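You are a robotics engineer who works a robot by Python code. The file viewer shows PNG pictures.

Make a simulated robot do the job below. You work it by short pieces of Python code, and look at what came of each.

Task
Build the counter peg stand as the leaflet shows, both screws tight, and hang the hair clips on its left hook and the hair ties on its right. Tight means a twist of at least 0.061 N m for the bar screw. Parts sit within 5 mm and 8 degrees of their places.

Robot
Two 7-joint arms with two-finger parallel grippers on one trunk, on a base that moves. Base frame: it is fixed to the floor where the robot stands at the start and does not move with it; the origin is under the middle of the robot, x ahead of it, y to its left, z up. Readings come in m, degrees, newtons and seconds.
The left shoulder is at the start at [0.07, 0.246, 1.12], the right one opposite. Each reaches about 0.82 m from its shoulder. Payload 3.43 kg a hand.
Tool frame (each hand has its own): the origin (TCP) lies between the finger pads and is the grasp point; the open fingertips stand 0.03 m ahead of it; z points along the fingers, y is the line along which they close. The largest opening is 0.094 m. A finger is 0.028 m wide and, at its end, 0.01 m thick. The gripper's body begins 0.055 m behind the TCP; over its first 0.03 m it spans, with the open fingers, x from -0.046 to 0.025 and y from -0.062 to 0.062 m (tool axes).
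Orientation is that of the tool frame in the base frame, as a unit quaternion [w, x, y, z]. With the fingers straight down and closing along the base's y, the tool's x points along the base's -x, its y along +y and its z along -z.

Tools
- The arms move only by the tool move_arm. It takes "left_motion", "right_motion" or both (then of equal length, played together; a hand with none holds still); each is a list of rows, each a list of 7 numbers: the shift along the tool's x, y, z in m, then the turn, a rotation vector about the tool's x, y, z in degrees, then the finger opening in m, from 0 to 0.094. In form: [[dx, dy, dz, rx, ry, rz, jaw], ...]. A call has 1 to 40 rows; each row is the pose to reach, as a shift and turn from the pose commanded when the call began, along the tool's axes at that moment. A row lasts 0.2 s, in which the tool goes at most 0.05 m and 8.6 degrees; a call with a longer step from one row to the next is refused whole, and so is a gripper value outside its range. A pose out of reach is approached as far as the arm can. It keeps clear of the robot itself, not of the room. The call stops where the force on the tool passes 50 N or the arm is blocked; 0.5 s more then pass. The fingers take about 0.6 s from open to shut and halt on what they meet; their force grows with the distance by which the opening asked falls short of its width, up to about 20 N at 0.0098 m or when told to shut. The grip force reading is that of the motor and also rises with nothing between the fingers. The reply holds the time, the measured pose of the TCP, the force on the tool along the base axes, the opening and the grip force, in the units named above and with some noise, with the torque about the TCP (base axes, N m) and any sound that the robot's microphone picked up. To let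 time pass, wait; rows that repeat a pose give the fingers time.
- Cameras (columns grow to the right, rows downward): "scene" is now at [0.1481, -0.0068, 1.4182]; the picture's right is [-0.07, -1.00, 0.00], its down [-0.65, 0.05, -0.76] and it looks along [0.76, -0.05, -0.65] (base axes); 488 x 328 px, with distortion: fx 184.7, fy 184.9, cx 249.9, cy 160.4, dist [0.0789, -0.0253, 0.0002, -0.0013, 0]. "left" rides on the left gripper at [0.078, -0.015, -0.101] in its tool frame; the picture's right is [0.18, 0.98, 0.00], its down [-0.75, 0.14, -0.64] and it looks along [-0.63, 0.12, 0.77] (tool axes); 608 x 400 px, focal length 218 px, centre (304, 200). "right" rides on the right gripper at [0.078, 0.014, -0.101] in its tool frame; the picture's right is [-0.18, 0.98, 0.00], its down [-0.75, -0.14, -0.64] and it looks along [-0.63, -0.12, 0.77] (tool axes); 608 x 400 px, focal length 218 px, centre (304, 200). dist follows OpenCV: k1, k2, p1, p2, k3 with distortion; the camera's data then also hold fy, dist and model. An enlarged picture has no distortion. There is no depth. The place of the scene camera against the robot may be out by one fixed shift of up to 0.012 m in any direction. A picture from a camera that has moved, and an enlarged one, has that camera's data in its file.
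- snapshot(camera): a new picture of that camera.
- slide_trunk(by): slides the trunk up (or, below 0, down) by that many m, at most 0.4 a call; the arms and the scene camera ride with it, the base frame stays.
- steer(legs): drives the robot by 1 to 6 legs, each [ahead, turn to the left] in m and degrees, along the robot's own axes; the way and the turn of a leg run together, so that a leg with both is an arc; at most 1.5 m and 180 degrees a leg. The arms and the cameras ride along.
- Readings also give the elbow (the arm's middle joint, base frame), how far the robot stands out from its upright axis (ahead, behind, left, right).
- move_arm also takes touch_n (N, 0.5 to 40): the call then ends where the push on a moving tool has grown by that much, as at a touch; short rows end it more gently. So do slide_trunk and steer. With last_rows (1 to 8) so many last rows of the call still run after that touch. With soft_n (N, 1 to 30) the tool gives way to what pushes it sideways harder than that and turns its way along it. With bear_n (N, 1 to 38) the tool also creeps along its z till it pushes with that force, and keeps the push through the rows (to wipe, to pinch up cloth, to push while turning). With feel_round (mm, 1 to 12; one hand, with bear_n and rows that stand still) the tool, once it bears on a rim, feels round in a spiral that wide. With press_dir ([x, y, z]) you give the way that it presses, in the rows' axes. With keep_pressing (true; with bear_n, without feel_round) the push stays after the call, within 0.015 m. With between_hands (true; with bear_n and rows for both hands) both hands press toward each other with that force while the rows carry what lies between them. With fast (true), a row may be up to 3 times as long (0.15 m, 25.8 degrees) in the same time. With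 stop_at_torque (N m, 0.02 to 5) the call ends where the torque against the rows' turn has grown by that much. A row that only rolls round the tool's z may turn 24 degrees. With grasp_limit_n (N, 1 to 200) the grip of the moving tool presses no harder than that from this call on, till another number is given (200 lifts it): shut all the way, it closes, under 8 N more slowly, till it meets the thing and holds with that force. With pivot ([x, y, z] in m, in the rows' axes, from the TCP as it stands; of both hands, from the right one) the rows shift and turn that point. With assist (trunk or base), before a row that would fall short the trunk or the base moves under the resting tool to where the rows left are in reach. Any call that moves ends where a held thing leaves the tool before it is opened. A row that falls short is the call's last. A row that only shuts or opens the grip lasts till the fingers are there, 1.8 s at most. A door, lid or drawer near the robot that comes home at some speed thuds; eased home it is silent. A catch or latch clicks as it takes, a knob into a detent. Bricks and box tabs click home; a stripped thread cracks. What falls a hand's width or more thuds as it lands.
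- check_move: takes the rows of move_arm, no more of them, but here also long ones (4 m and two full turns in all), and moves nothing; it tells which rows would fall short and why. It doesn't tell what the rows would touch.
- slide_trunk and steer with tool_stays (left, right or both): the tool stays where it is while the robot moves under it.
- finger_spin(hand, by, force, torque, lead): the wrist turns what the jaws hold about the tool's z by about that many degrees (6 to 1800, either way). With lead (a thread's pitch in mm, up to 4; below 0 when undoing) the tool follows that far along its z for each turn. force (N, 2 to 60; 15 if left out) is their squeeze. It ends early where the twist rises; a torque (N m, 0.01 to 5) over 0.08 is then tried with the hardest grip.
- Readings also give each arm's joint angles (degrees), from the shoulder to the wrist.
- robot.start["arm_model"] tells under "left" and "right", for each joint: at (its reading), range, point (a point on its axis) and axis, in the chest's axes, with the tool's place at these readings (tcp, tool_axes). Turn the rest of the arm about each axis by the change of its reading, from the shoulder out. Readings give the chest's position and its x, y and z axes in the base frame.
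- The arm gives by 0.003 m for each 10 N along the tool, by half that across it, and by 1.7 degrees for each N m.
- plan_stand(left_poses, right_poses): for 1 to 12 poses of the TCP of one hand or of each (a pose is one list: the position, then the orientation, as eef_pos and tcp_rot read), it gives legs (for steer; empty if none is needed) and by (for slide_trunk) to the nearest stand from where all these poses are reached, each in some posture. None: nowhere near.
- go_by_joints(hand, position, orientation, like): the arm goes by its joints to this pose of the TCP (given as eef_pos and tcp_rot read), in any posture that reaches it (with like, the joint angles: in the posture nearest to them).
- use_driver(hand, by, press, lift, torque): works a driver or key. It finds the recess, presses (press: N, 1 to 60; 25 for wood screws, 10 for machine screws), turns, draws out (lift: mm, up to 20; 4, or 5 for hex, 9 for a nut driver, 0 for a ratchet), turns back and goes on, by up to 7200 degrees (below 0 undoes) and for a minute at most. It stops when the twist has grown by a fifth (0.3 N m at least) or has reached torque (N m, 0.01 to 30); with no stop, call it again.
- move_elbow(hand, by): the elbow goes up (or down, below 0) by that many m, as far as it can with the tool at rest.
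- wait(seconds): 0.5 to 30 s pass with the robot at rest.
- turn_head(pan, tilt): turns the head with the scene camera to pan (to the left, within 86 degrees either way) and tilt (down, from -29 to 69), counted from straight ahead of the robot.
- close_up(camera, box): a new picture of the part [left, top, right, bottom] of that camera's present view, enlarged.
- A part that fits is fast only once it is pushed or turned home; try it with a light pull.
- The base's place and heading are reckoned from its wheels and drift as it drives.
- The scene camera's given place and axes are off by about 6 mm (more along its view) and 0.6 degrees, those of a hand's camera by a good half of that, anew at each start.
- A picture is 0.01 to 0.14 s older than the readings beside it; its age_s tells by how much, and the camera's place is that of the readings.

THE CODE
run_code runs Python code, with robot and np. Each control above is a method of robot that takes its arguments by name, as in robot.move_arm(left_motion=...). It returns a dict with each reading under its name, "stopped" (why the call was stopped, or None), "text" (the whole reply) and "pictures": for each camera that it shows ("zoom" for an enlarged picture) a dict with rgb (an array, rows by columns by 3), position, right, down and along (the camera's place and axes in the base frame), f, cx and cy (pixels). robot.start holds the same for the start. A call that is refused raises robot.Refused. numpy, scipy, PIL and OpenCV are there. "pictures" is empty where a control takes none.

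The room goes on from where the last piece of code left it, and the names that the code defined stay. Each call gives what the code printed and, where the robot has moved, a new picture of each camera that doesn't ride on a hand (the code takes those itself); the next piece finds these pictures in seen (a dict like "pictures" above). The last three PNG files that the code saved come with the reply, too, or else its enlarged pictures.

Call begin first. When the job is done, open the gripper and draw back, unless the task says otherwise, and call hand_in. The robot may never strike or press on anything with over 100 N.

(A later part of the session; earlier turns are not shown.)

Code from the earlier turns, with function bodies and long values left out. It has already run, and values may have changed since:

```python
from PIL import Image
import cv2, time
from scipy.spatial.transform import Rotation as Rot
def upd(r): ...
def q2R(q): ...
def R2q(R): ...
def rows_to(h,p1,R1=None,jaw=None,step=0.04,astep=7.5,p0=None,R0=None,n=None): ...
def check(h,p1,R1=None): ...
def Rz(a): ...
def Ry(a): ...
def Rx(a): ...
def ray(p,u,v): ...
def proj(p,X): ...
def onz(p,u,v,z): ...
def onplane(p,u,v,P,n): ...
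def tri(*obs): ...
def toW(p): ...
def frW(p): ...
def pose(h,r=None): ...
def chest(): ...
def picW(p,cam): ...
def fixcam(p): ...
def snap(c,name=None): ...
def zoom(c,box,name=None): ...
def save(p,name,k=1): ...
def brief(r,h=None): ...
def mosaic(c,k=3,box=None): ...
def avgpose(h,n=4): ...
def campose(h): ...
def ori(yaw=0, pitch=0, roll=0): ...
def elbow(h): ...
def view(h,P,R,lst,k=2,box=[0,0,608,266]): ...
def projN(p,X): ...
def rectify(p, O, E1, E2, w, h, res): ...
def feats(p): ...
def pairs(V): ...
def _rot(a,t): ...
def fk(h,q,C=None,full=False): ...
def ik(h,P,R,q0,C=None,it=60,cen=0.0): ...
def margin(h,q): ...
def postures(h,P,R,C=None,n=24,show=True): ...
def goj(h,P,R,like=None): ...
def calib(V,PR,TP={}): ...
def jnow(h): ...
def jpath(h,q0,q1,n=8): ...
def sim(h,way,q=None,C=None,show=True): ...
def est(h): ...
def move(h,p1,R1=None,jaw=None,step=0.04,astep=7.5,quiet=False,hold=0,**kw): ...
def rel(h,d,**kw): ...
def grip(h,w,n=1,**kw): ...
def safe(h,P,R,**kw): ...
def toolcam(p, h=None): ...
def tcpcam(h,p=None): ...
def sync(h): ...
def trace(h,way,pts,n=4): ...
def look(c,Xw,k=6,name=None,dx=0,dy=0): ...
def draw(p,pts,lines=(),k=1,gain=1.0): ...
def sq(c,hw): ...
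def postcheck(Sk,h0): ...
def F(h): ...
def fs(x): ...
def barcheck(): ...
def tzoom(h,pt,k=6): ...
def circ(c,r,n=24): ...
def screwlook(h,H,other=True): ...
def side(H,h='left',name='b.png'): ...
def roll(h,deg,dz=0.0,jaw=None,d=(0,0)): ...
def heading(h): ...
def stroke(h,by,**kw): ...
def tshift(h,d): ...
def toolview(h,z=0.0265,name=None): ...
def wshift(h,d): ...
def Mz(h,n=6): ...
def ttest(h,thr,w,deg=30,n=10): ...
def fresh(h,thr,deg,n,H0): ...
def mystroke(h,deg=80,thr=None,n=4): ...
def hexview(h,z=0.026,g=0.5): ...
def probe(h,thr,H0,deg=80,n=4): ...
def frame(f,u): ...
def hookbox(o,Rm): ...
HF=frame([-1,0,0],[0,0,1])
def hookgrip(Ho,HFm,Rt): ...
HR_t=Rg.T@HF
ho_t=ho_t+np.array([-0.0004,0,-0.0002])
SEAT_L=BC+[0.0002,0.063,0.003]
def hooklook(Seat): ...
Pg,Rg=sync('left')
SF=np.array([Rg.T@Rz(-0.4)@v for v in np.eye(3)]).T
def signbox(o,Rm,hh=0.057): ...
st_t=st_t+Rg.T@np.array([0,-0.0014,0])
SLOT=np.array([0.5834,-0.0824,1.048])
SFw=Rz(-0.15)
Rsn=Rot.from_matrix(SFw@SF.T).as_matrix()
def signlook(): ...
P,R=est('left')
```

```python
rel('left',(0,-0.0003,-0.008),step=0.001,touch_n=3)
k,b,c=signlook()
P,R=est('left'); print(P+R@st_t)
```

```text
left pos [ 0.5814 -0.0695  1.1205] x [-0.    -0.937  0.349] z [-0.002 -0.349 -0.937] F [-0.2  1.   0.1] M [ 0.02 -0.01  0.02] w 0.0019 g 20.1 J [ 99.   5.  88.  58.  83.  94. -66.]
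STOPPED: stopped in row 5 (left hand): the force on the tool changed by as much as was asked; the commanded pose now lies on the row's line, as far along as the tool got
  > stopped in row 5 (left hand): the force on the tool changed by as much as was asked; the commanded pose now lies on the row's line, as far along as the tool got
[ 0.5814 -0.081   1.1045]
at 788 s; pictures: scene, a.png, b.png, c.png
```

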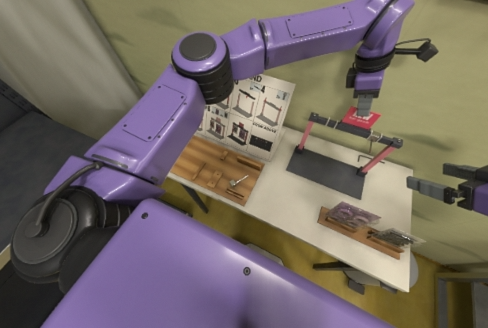

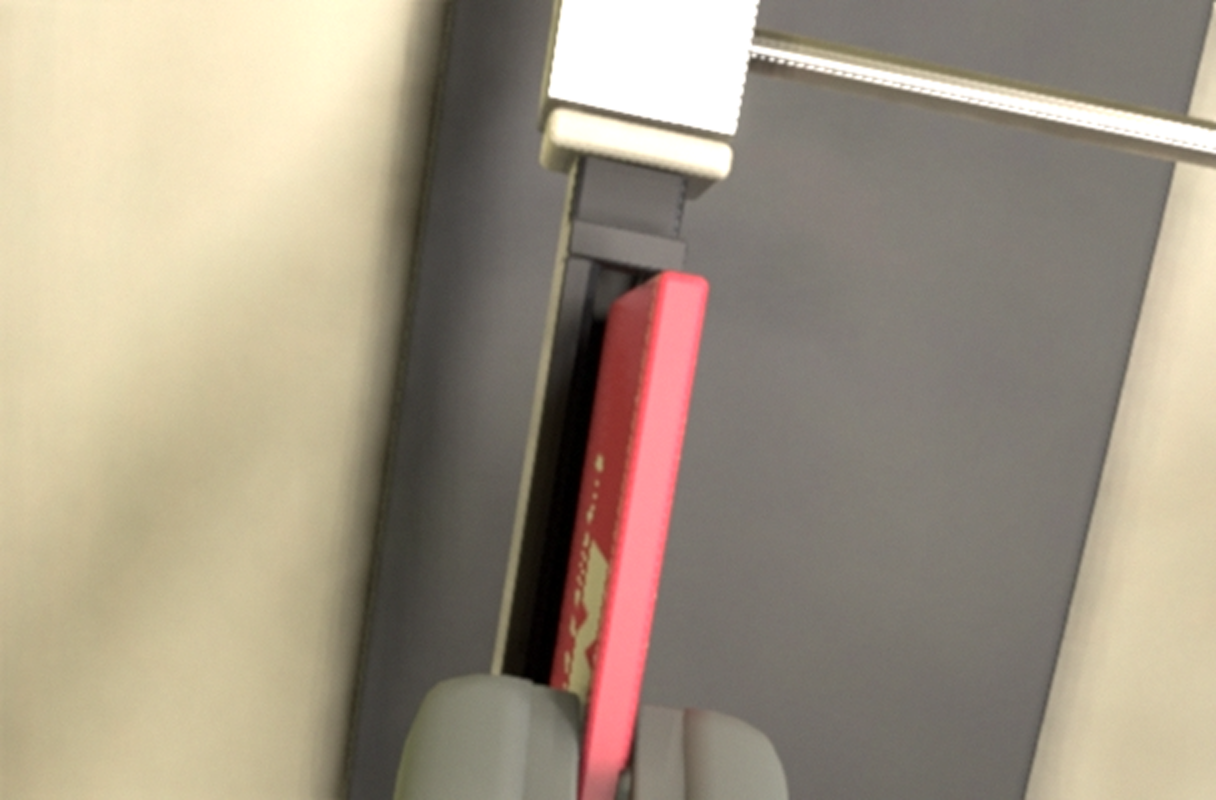

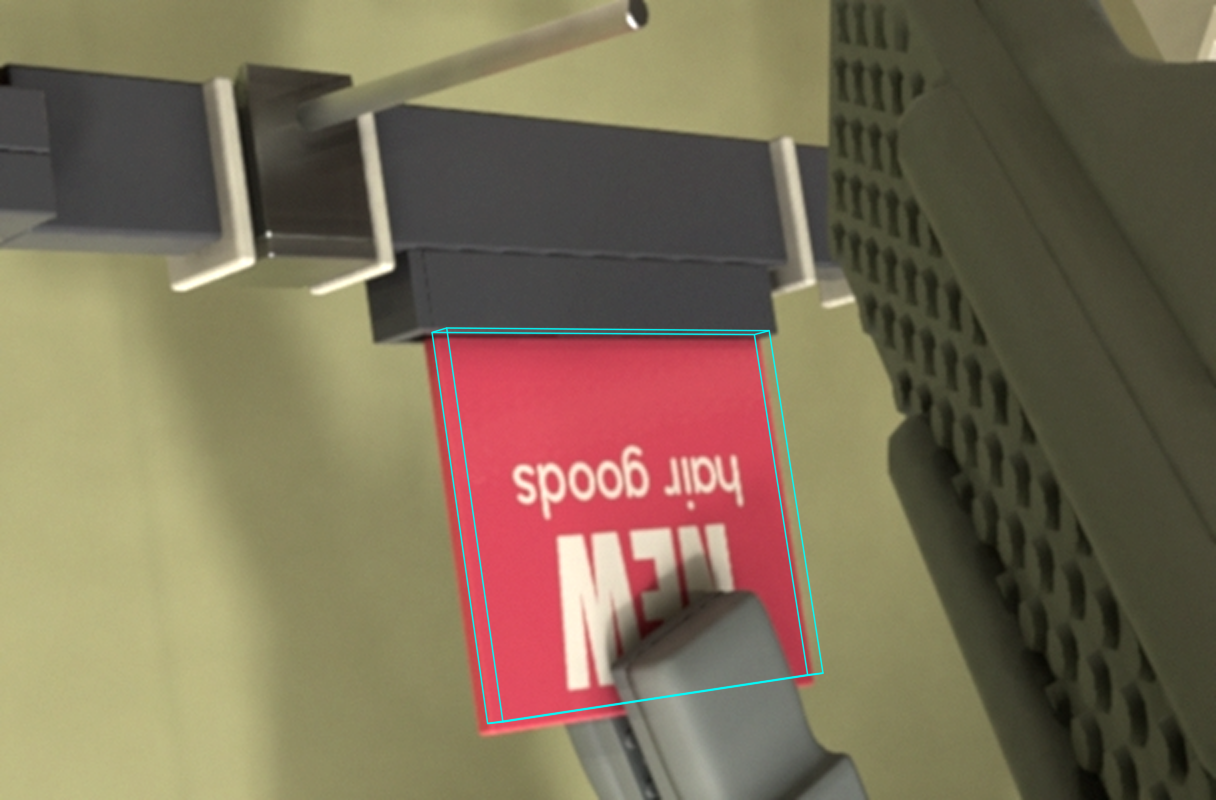

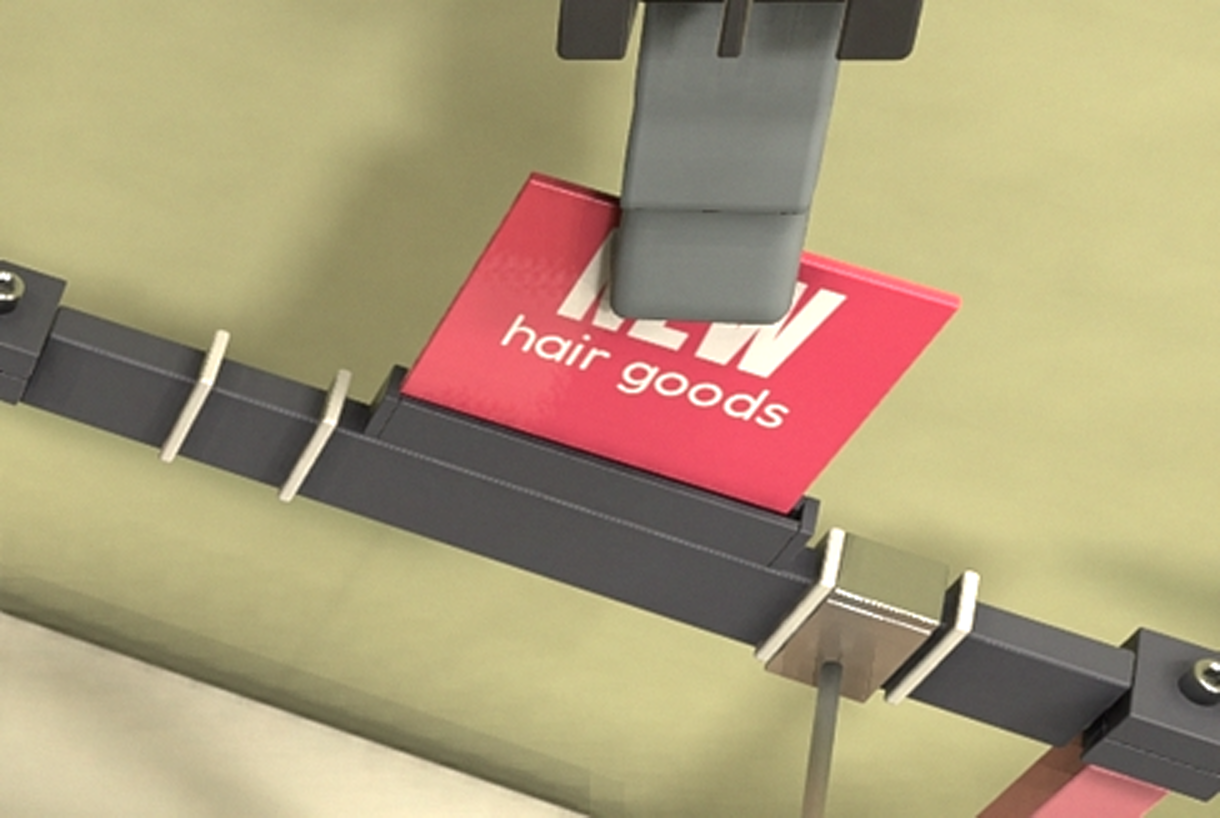

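```python
rel('left',(0,0,0.001),step=0.001,hold=2)
c=look('scene',SLOT+[0,0,0.0],k=6)
im=draw(c,[],[],k=7,gain=1.9)
uL=proj(c,SLOT+[0,0.039,0]); uR=proj(c,SLOT+[0,-0.039,0])
def cr(im,u,k,r): 
    x,y=int(u[0]*k),int(u[1]*k); return im[max(0,y-r):y+r,max(0,x-r):x+r]
Image.fromarray(np.hstack([cr(im,uL,7,280),cr(im,uR,7,280)])).save('c.png')
k=look('left',SLOT+[0,-0.036,0],k=6)
im=draw(k,[],[],k=5,gain=2.0); Image.fromarray(cr(im,proj(k,SLOT+[0,-0.036,0]),5,450)).save('a.png')
b=look('right',SLOT+[0,0,0.0],k=6); Image.fromarray(draw(b,[],[],gain=1.9,k=2.5)).save('b.png')
```

```text
left pos [ 0.5827 -0.0693  1.1227] x [ 0.003 -0.937  0.349] z [-0.001 -0.349 -0.937] F [-0.7 -0.8  0. ] M [ 0.01 -0.02 -0.05] w 0.0019 g 20.2 J [100.   6.  89.  58.  83.  94. -66.]
at 788 s; pictures: scene, c.png, a.png, b.png
```

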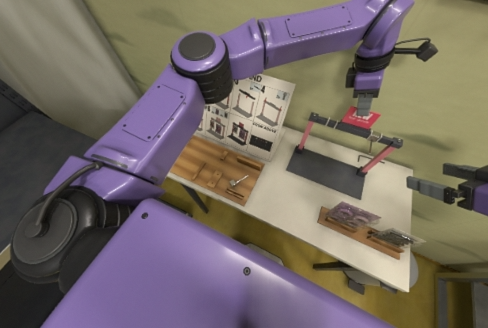

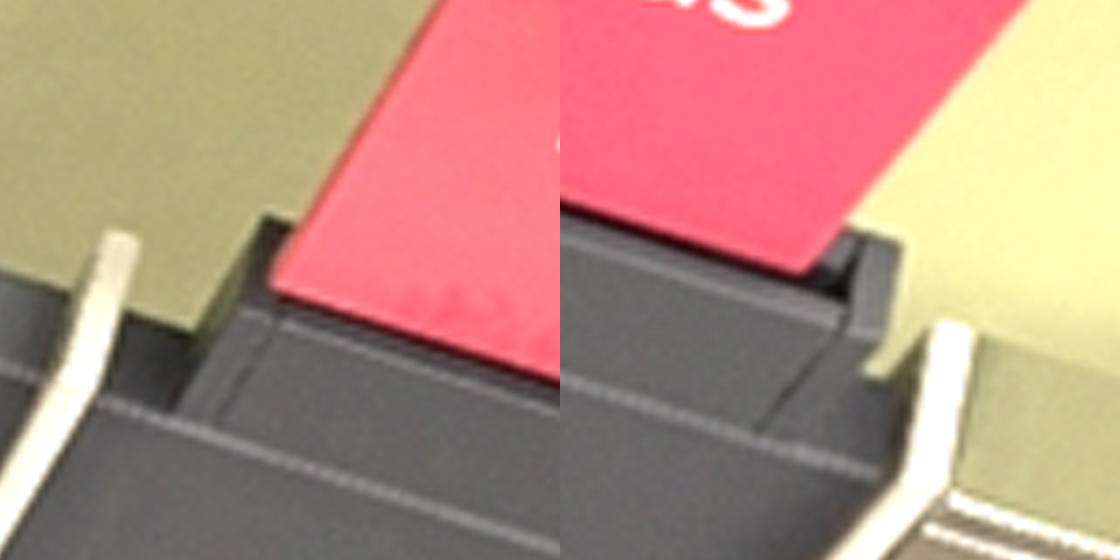

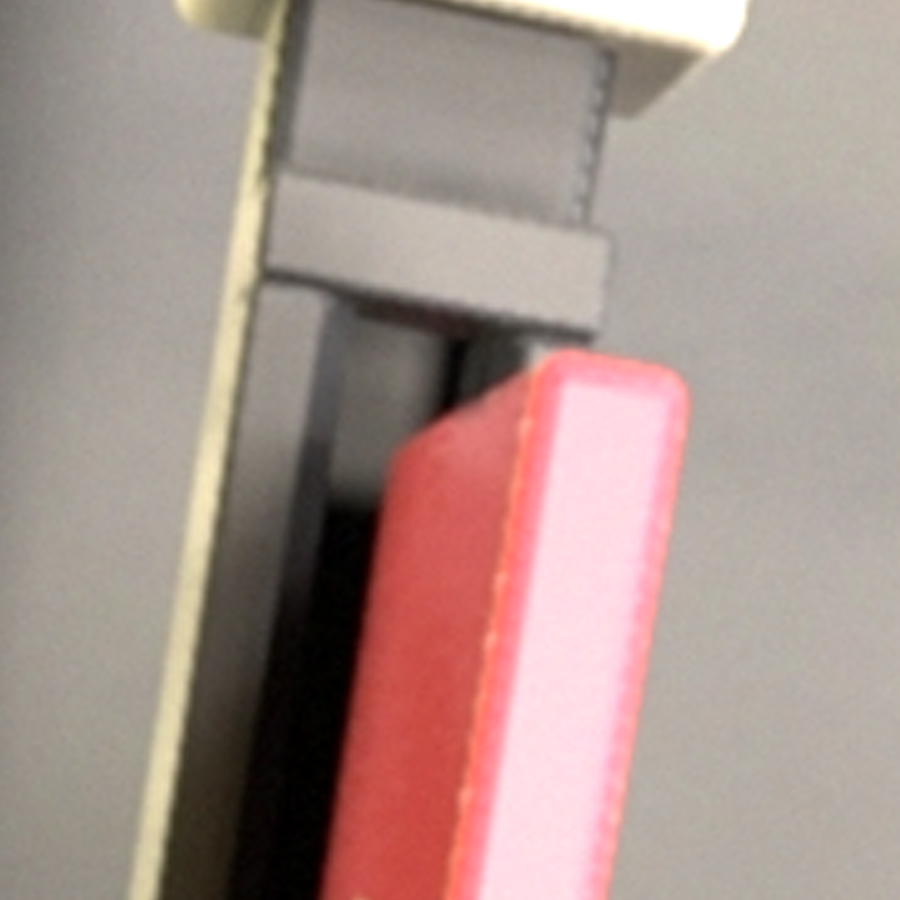

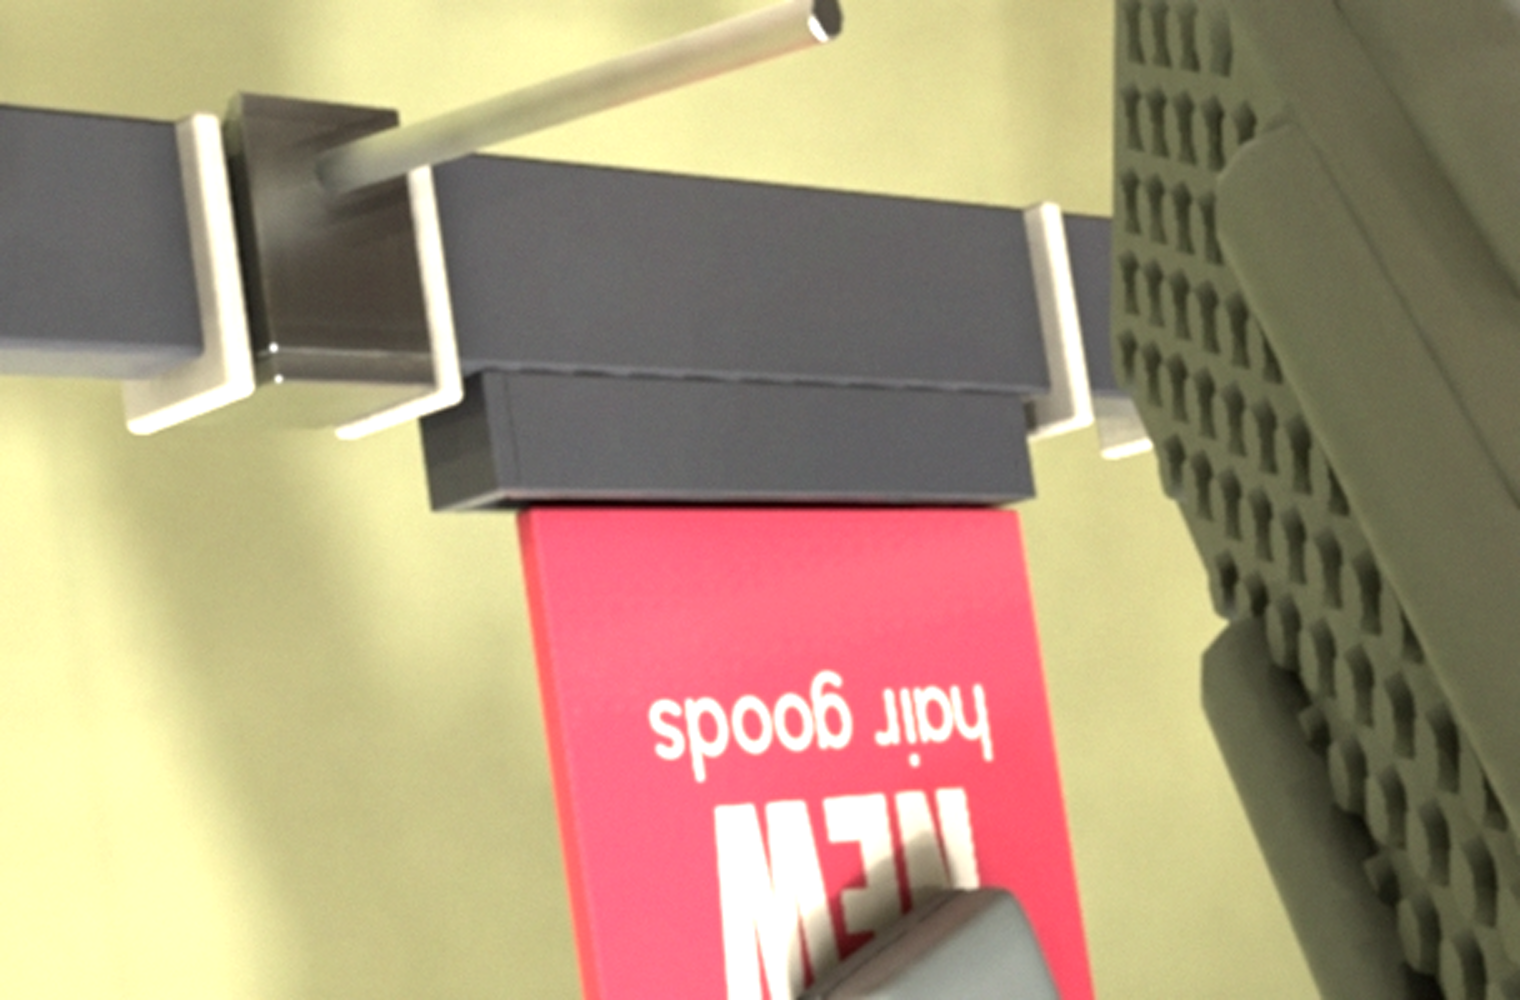

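```python
rel('left',(0.0004,-0.0027,0),step=0.001,hold=2)
def corners():
    c=look('scene',SLOT+[0,0,0.0],k=6)
    im=draw(c,[],[],k=7,gain=1.9)
    uL=proj(c,SLOT+[0,0.039,0]); uR=proj(c,SLOT+[0,-0.039,0])
    Image.fromarray(np.hstack([cr(im,uL,7,280),cr(im,uR,7,280)])).save('c.png')
    k=look('left',SLOT+[0,-0.036,0],k=6)
    im=draw(k,[],[],k=5,gain=2.0); Image.fromarray(cr(im,proj(k,SLOT+[0,-0.036,0]),5,350)).save('a.png')
corners()
```

```text
left pos [ 0.5819 -0.0711  1.1234] x [-0.    -0.937  0.349] z [-0.002 -0.349 -0.937] F [ 0.4  0.3 -0.7] M [0.04 0.   0.  ] w 0.0019 g 19.8 J [100.   5.  89.  58.  83.  94. -66.]
at 789 s; pictures: scene, c.png, a.png
```

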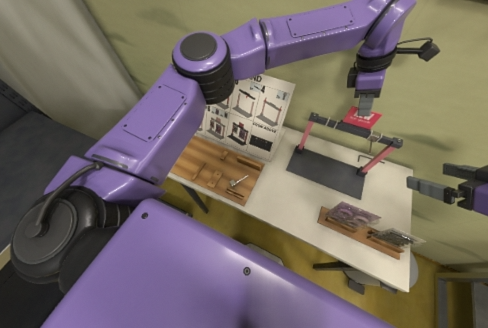

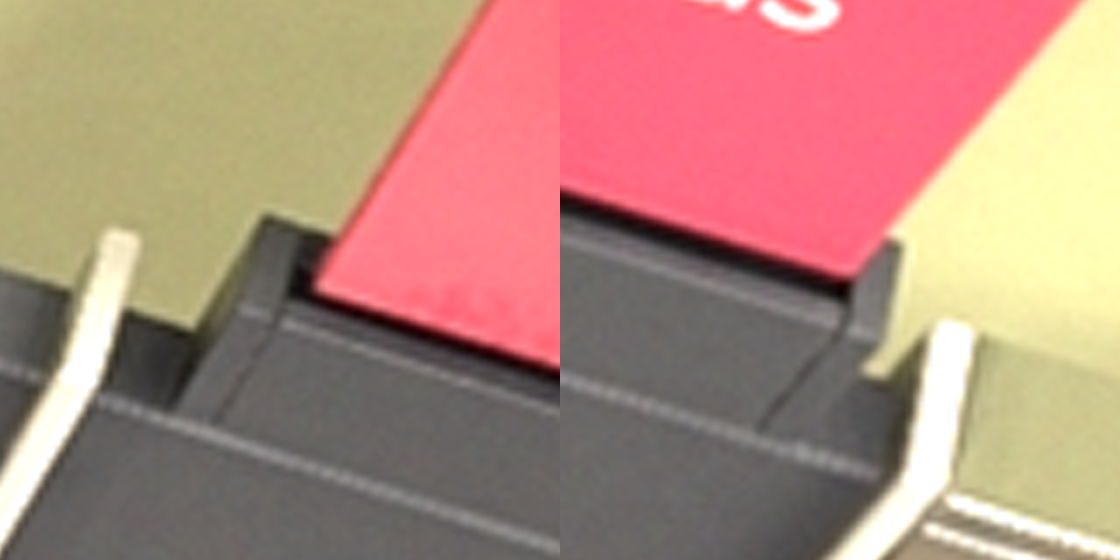

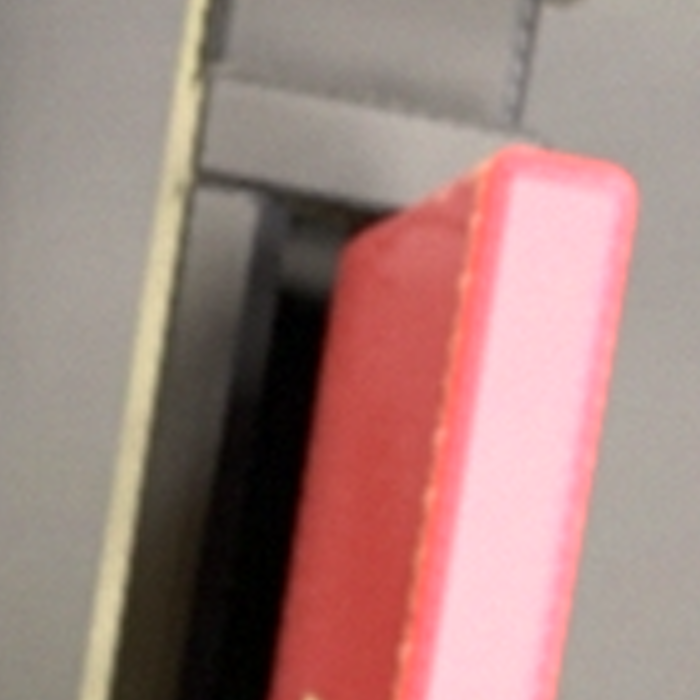

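```python
rel('left',(0,0.0003,0),step=0.001,quiet=True)
rel('left',(0,0,-0.018),step=0.001,touch_n=3)
k,b,c=signlook()
P,R=est('left'); print(P+R@st_t)
```

```text
left pos [ 0.5813 -0.0706  1.1212] x [-0.    -0.937  0.349] z [-0.002 -0.349 -0.937] F [0.1 0.2 0.4] M [ 0.02 -0.01 -0.02] w 0.0019 g 19.7 J [100.   5.  88.  58.  83.  94. -66.]
STOPPED: stopped in row 5 (left hand): the force on the tool changed by as much as was asked; the commanded pose now lies on the row's line, as far along as the tool got
  > stopped in row 5 (left hand): the force on the tool changed by as much as was asked; the commanded pose now lies on the row's line, as far along as the tool got
[ 0.5813 -0.0821  1.1052]
at 791 s; pictures: scene, a.png, b.png, c.png
```

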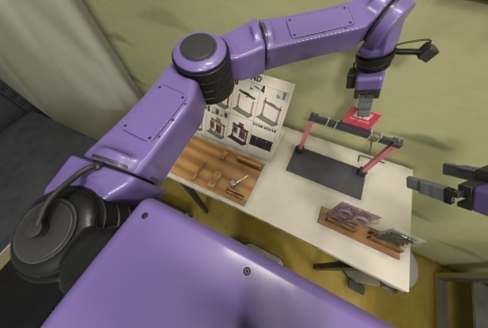

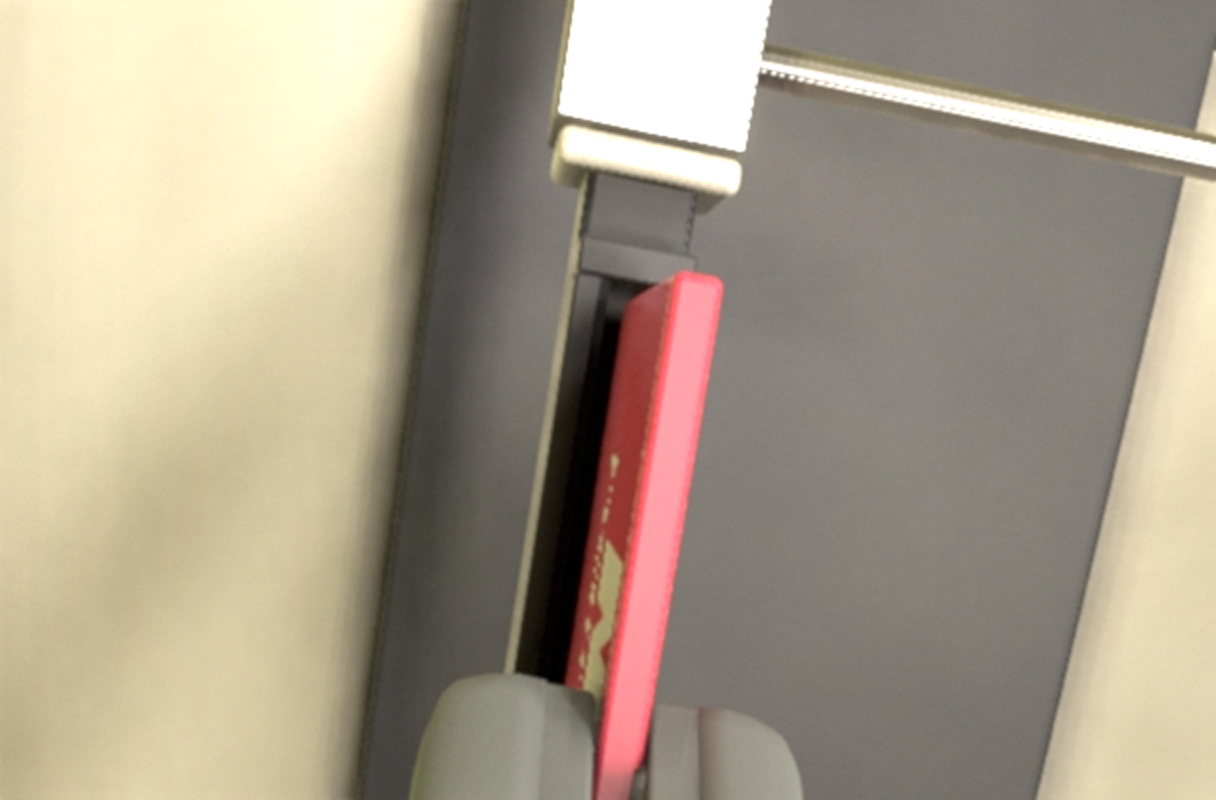

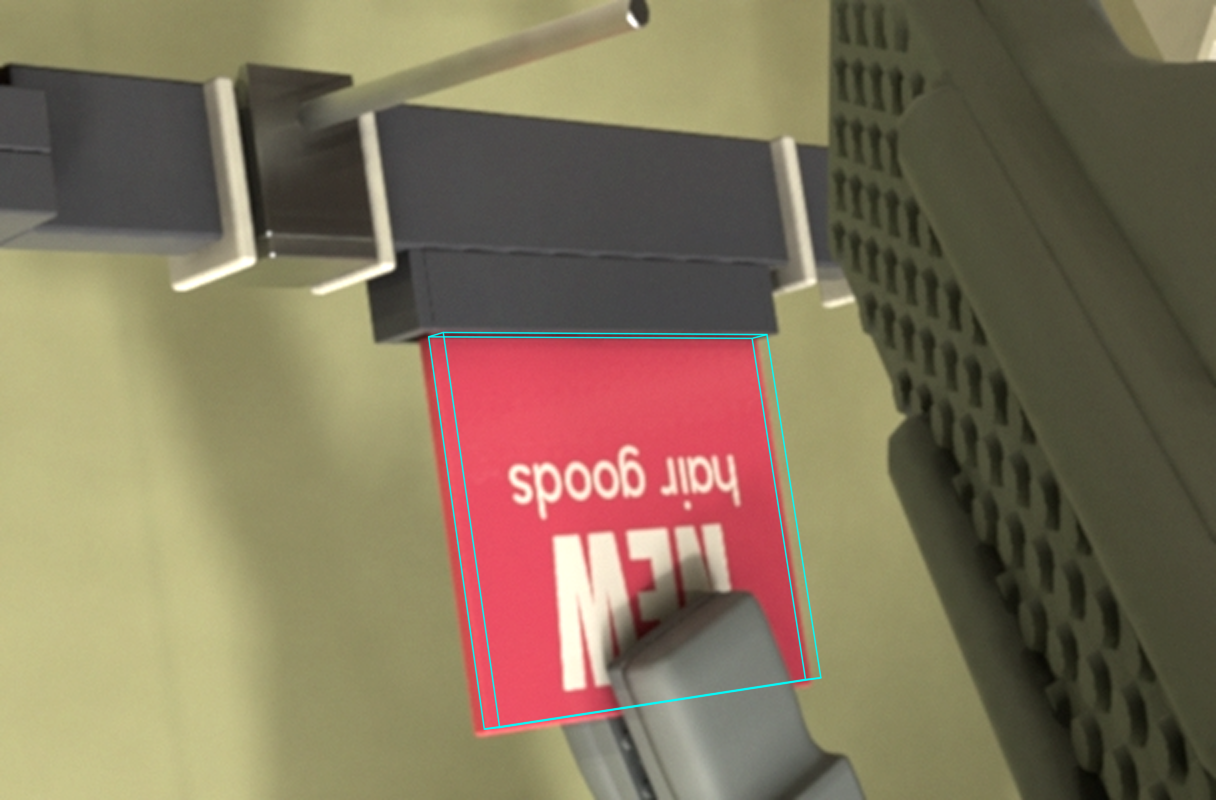

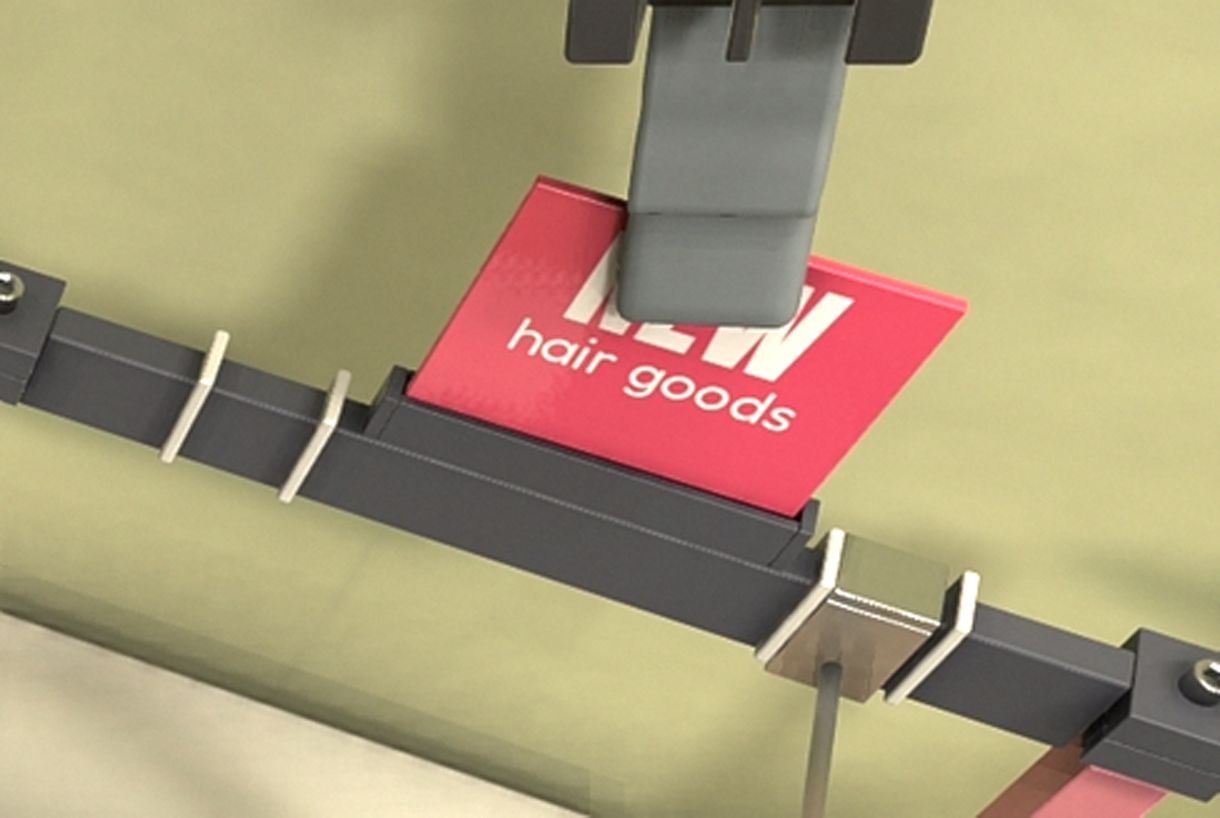

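```python
k=look('left',SLOT+[0,-0.02,0],k=6)
c=look('scene',SLOT+[0,0,0],k=6)
def rect2(p,x0,x1,y0,y1,z,s=20000,gain=2.0):
    xs=np.arange(x1,x0,-1/s); ys=np.arange(y1,y0,-1/s)
    X,Y=np.meshgrid(xs,ys,indexing='ij')
    Pw=np.stack([X,Y,np.full_like(X,z)],-1)
    d=Pw-np.array(p['position']); zc=d@np.array(p['along'])
    u=p['cx']+p['f']*(d@np.array(p['right']))/zc; v=p['cy']+p['f']*(d@np.array(p['down']))/zc
    im=cv2.remap(p['rgb'].astype(np.uint8),(u-0.5).astype(np.float32),(v-0.5).astype(np.float32),cv2.INTER_CUBIC)
    return np.clip(255*((im/255.)*gain)**0.8,0,255).astype(np.uint8)
print(k.keys())
im1=rect2(k,0.573,0.593,-0.128,-0.038,1.048,s=16000); im2=rect2(c,0.573,0.593,-0.128,-0.038,1.048,s=16000)
Image.fromarray(np.vstack([im1,im2])).save('a.png')
```

```text
dict_keys(['position', 'right', 'down', 'along', 'f', 'cx', 'cy', 'age_s', 'rgb', 'cam', 'raw'])
at 791 s; pictures: a.png
```

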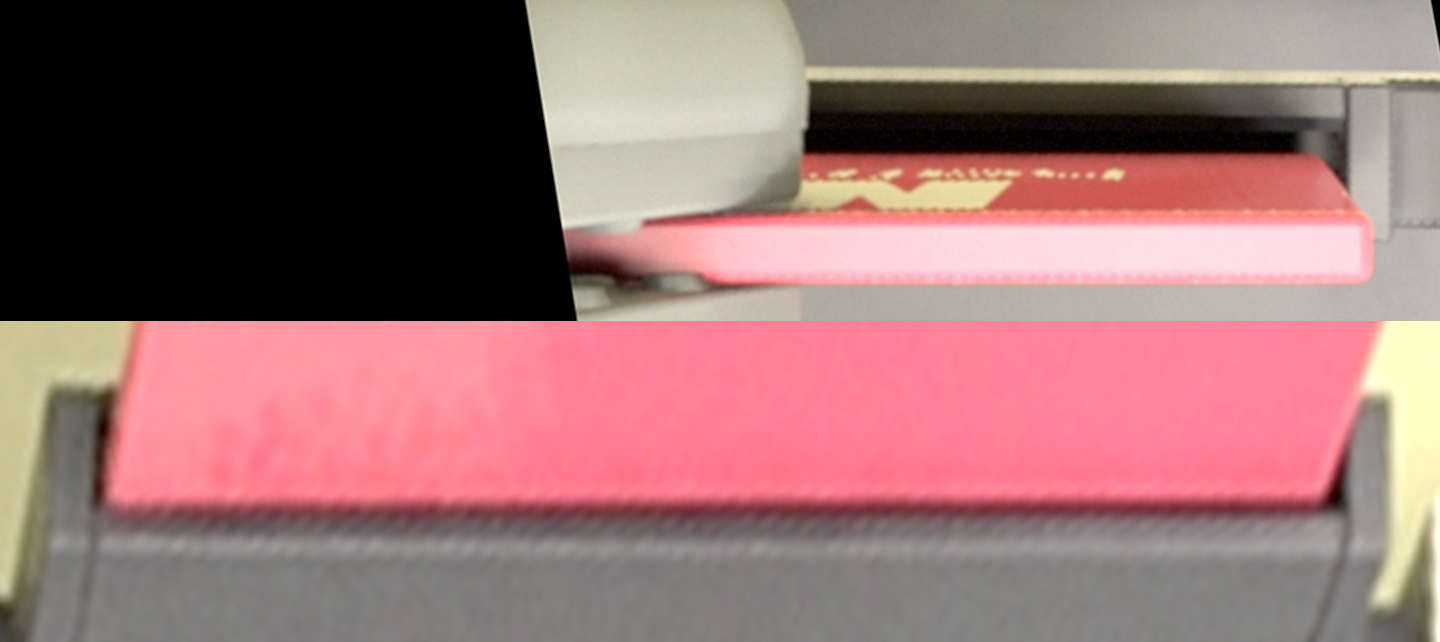

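```python
rel('left',(0,0,0.001),step=0.001,quiet=True)
P,R=est('left')
move('left',P+[0.0013,-0.0002,0],Rot.from_euler('z',-0.4,degrees=True).as_matrix()@R,step=0.001,hold=1)
rel('left',(0,0,-0.016),step=0.001,touch_n=3)
k=look('left',SLOT+[0,-0.02,0],k=6)
c=look('scene',SLOT+[0,0,0],k=6)
im1=rect2(k,0.573,0.593,-0.128,-0.038,1.048,s=16000); im2=rect2(c,0.573,0.593,-0.128,-0.038,1.048,s=16000)
Image.fromarray(np.vstack([im1,im2])).save('a.png')
P,R=est('left'); print(P+R@st_t)
Image.fromarray(draw(c,[],[],k=2.5,gain=1.5)).save('c.png')
```

```text
left pos [ 0.5837 -0.0728  1.1227] x [-0.006 -0.938  0.347] z [-0.004 -0.347 -0.938] F [-0.  -0.8 -0.5] M [0.01 0.01 0.  ] w 0.0019 g 19.8 J [100.   5.  88.  57.  83.  94. -67.]
left pos [ 0.5838 -0.0732  1.1099] x [-0.006 -0.938  0.347] z [-0.004 -0.347 -0.938] F [0.5 0.9 0.7] M [ 0.01 -0.05 -0.02] w 0.0019 g 20.4 J [ 98.   5.  88.  58.  82.  93. -66.]
STOPPED: stopped in row 17 (left hand): the force on the tool changed by as much as was asked; the commanded pose now lies on the row's line, as far along as the tool got
  > stopped in row 17 (left hand): the force on the tool changed by as much as was asked; the commanded pose now lies on the row's line, as far along as the tool got
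[ 0.5837 -0.0846  1.0938]
at 796 s; pictures: scene, a.png, c.png
```

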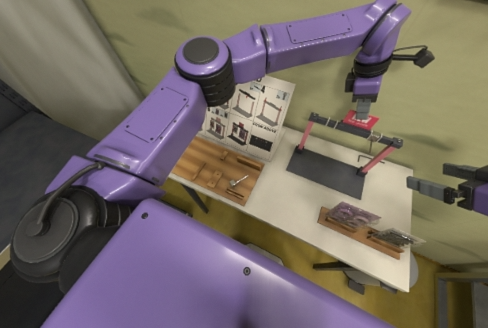

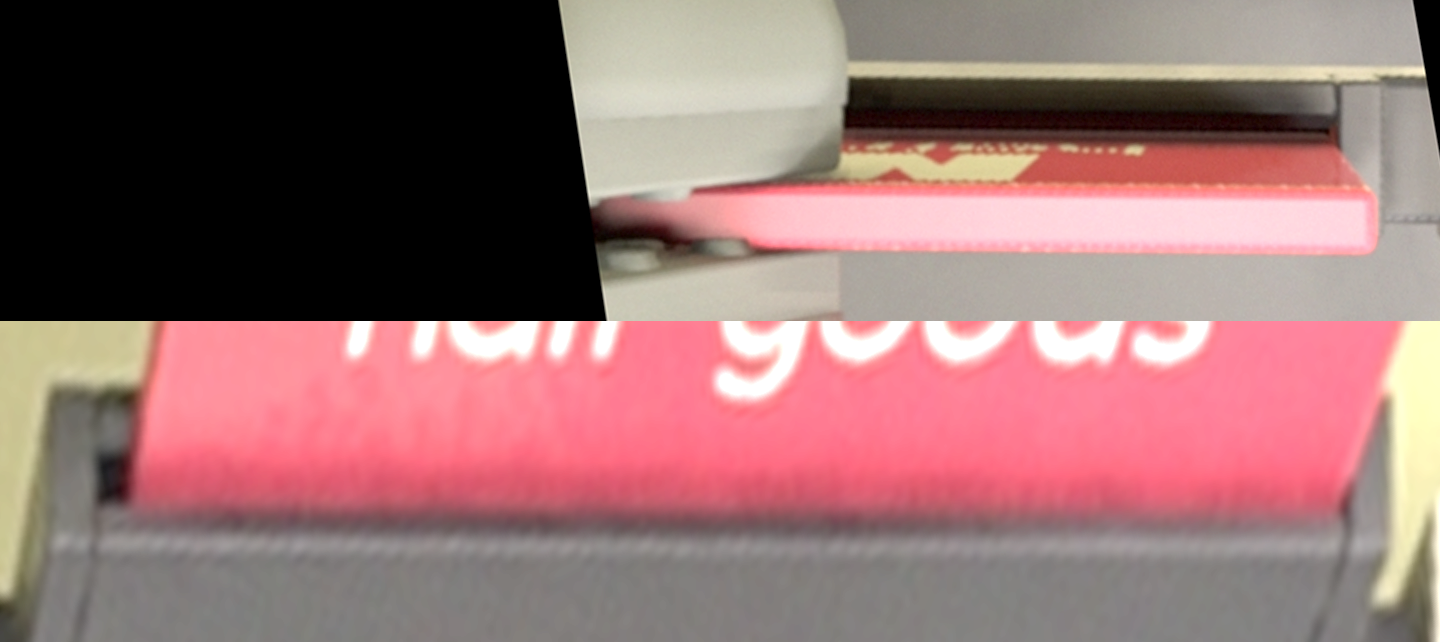

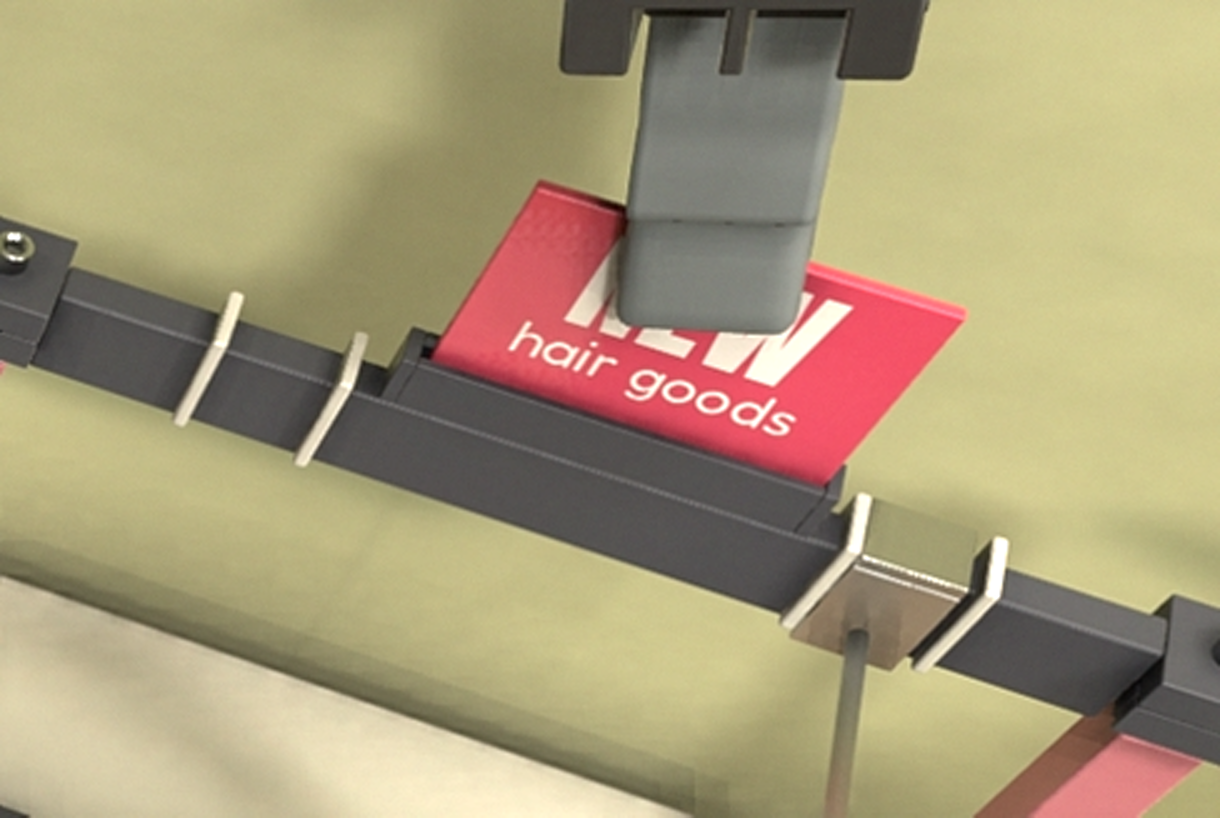

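```python
rel('left',(0,0.0008,0),step=0.001,quiet=True)
rel('left',(0,0,-0.004),step=0.0007,touch_n=5)
grip('left',0.006); grip('left',0.022)
P,R=est('left')
move('left',P+[0,0,0.002]-R[:,2]*0.04,R,step=0.01,touch_n=6)
c=look('scene',SLOT+[0,0,0],k=5); b=look('right',SLOT+[0,0,0.01],k=5)
Image.fromarray(draw(c,[],signbox(SLOT+[0,0,0.045],np.eye(3)),k=2.5,gain=1.3)).save('c.png')
Image.fromarray(draw(b,[],signbox(SLOT+[0,0,0.045],np.eye(3)),k=2,gain=1.3)).save('b.png')
```

```text
left pos [ 0.5821 -0.0716  1.1095] x [-0.006 -0.938  0.347] z [-0.004 -0.347 -0.938] F [-0.3 -0.7  0.9] M [-0.01  0.03  0.01] w 0.0019 g 19.0 J [ 98.   5.  88.  58.  82.  92. -66.]
STOPPED: stopped in row 5 (left hand): the force on the tool changed by as much as was asked; the commanded pose now lies on the row's line, as far along as the tool got
  > stopped in row 5 (left hand): the force on the tool changed by as much as was asked; the commanded pose now lies on the row's line, as far along as the tool got
left pos [ 0.5821 -0.072   1.1092] x [-0.006 -0.938  0.347] z [-0.004 -0.347 -0.938] F [ 1.1  0.7 -0.3] M [-0.01 -0.    0.03] w 0.0061 g 0.1 J [ 98.   5.  88.  58.  82.  92. -66.]
left pos [ 0.5831 -0.0728  1.1094] x [-0.006 -0.938  0.347] z [-0.004 -0.347 -0.938] F [ 0.4  0.3 -0.1] M [-0.01 -0.01 -0.02] w 0.022 g 0.0 J [ 98.   5.  88.  58.  82.  92. -66.]
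left pos [ 0.5837 -0.058   1.1489] x [-0.006 -0.938  0.347] z [-0.004 -0.347 -0.938] F [ 0.3 -0.4  0.7] M [ 0.01 -0.02 -0.03] w 0.022 g 0.0 J [102.   7.  89.  58.  84.  97. -68.]
at 802 s; pictures: scene, c.png, b.png
```

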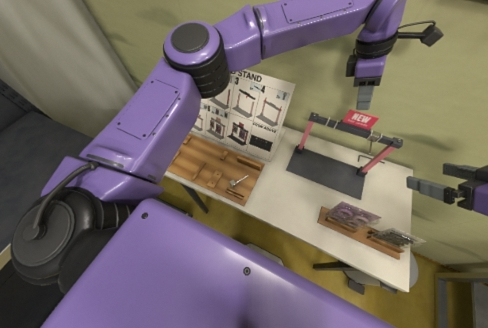

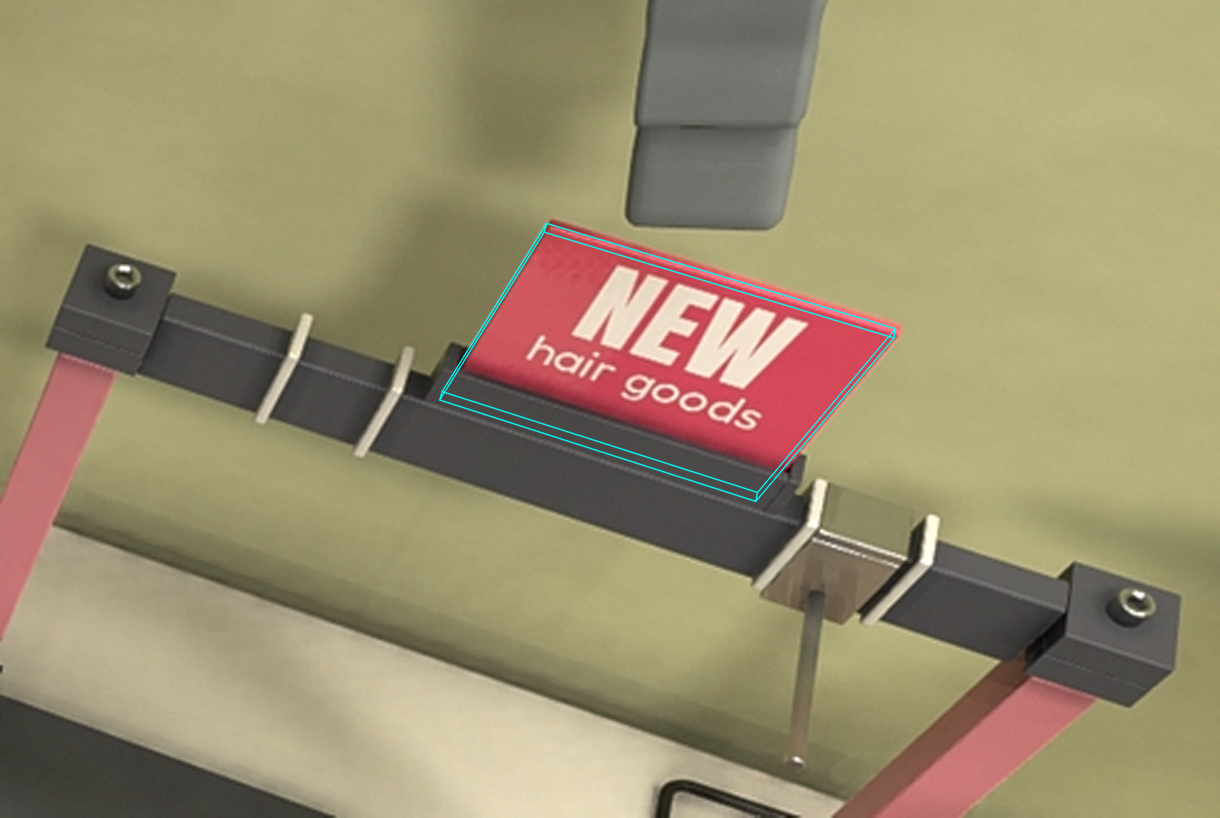

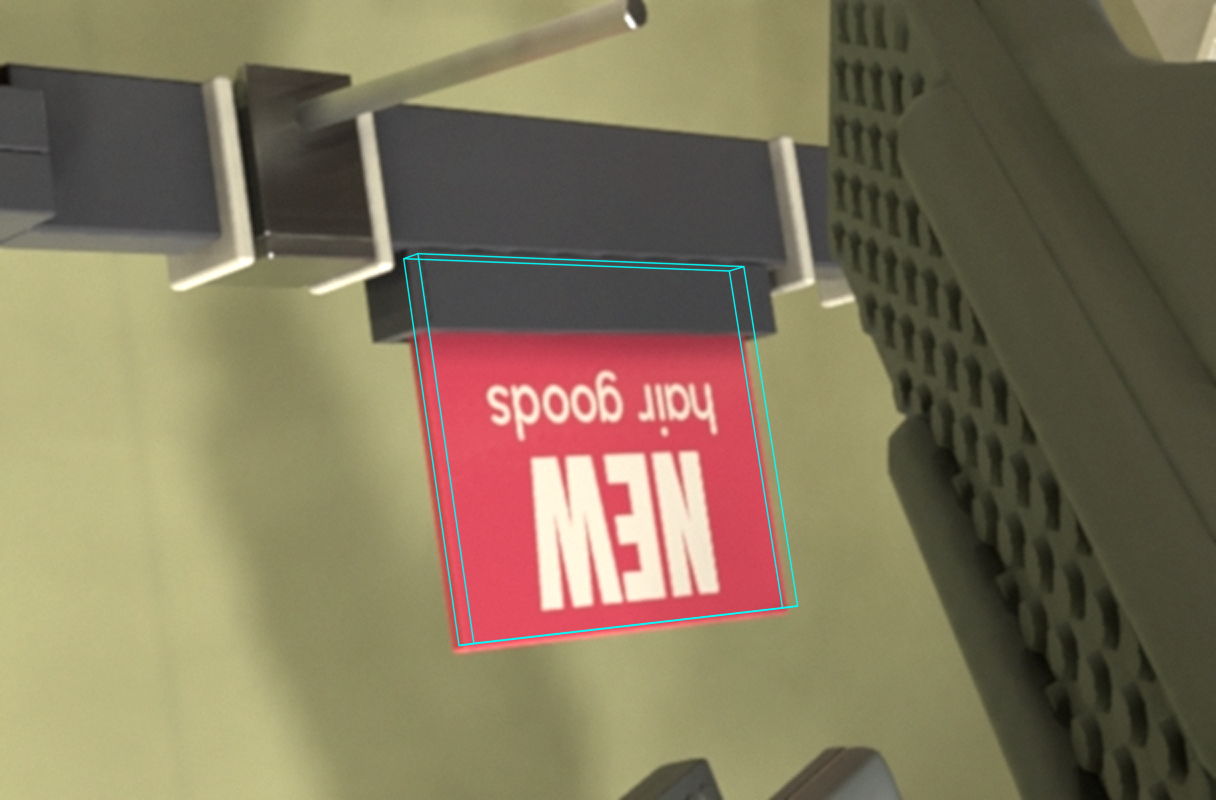

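```python
print(HF, ho_t, HR_t, SEAT_L)
c=look('scene',np.array([0.36,0.2,0.84]),k=6); save(c,'c.png',2.5)
```

```text
[[-1.  0.  0.]
 [ 0. -1.  0.]
 [ 0.  0.  1.]] [-0.003   0.      0.0211] [[ 0.0025  0.8809  0.4732]
 [ 1.     -0.0011 -0.0031]
 [-0.0022  0.4732 -0.8809]] [ 0.5842 -0.0202  1.039 ]
at 802 s; pictures: c.png
```

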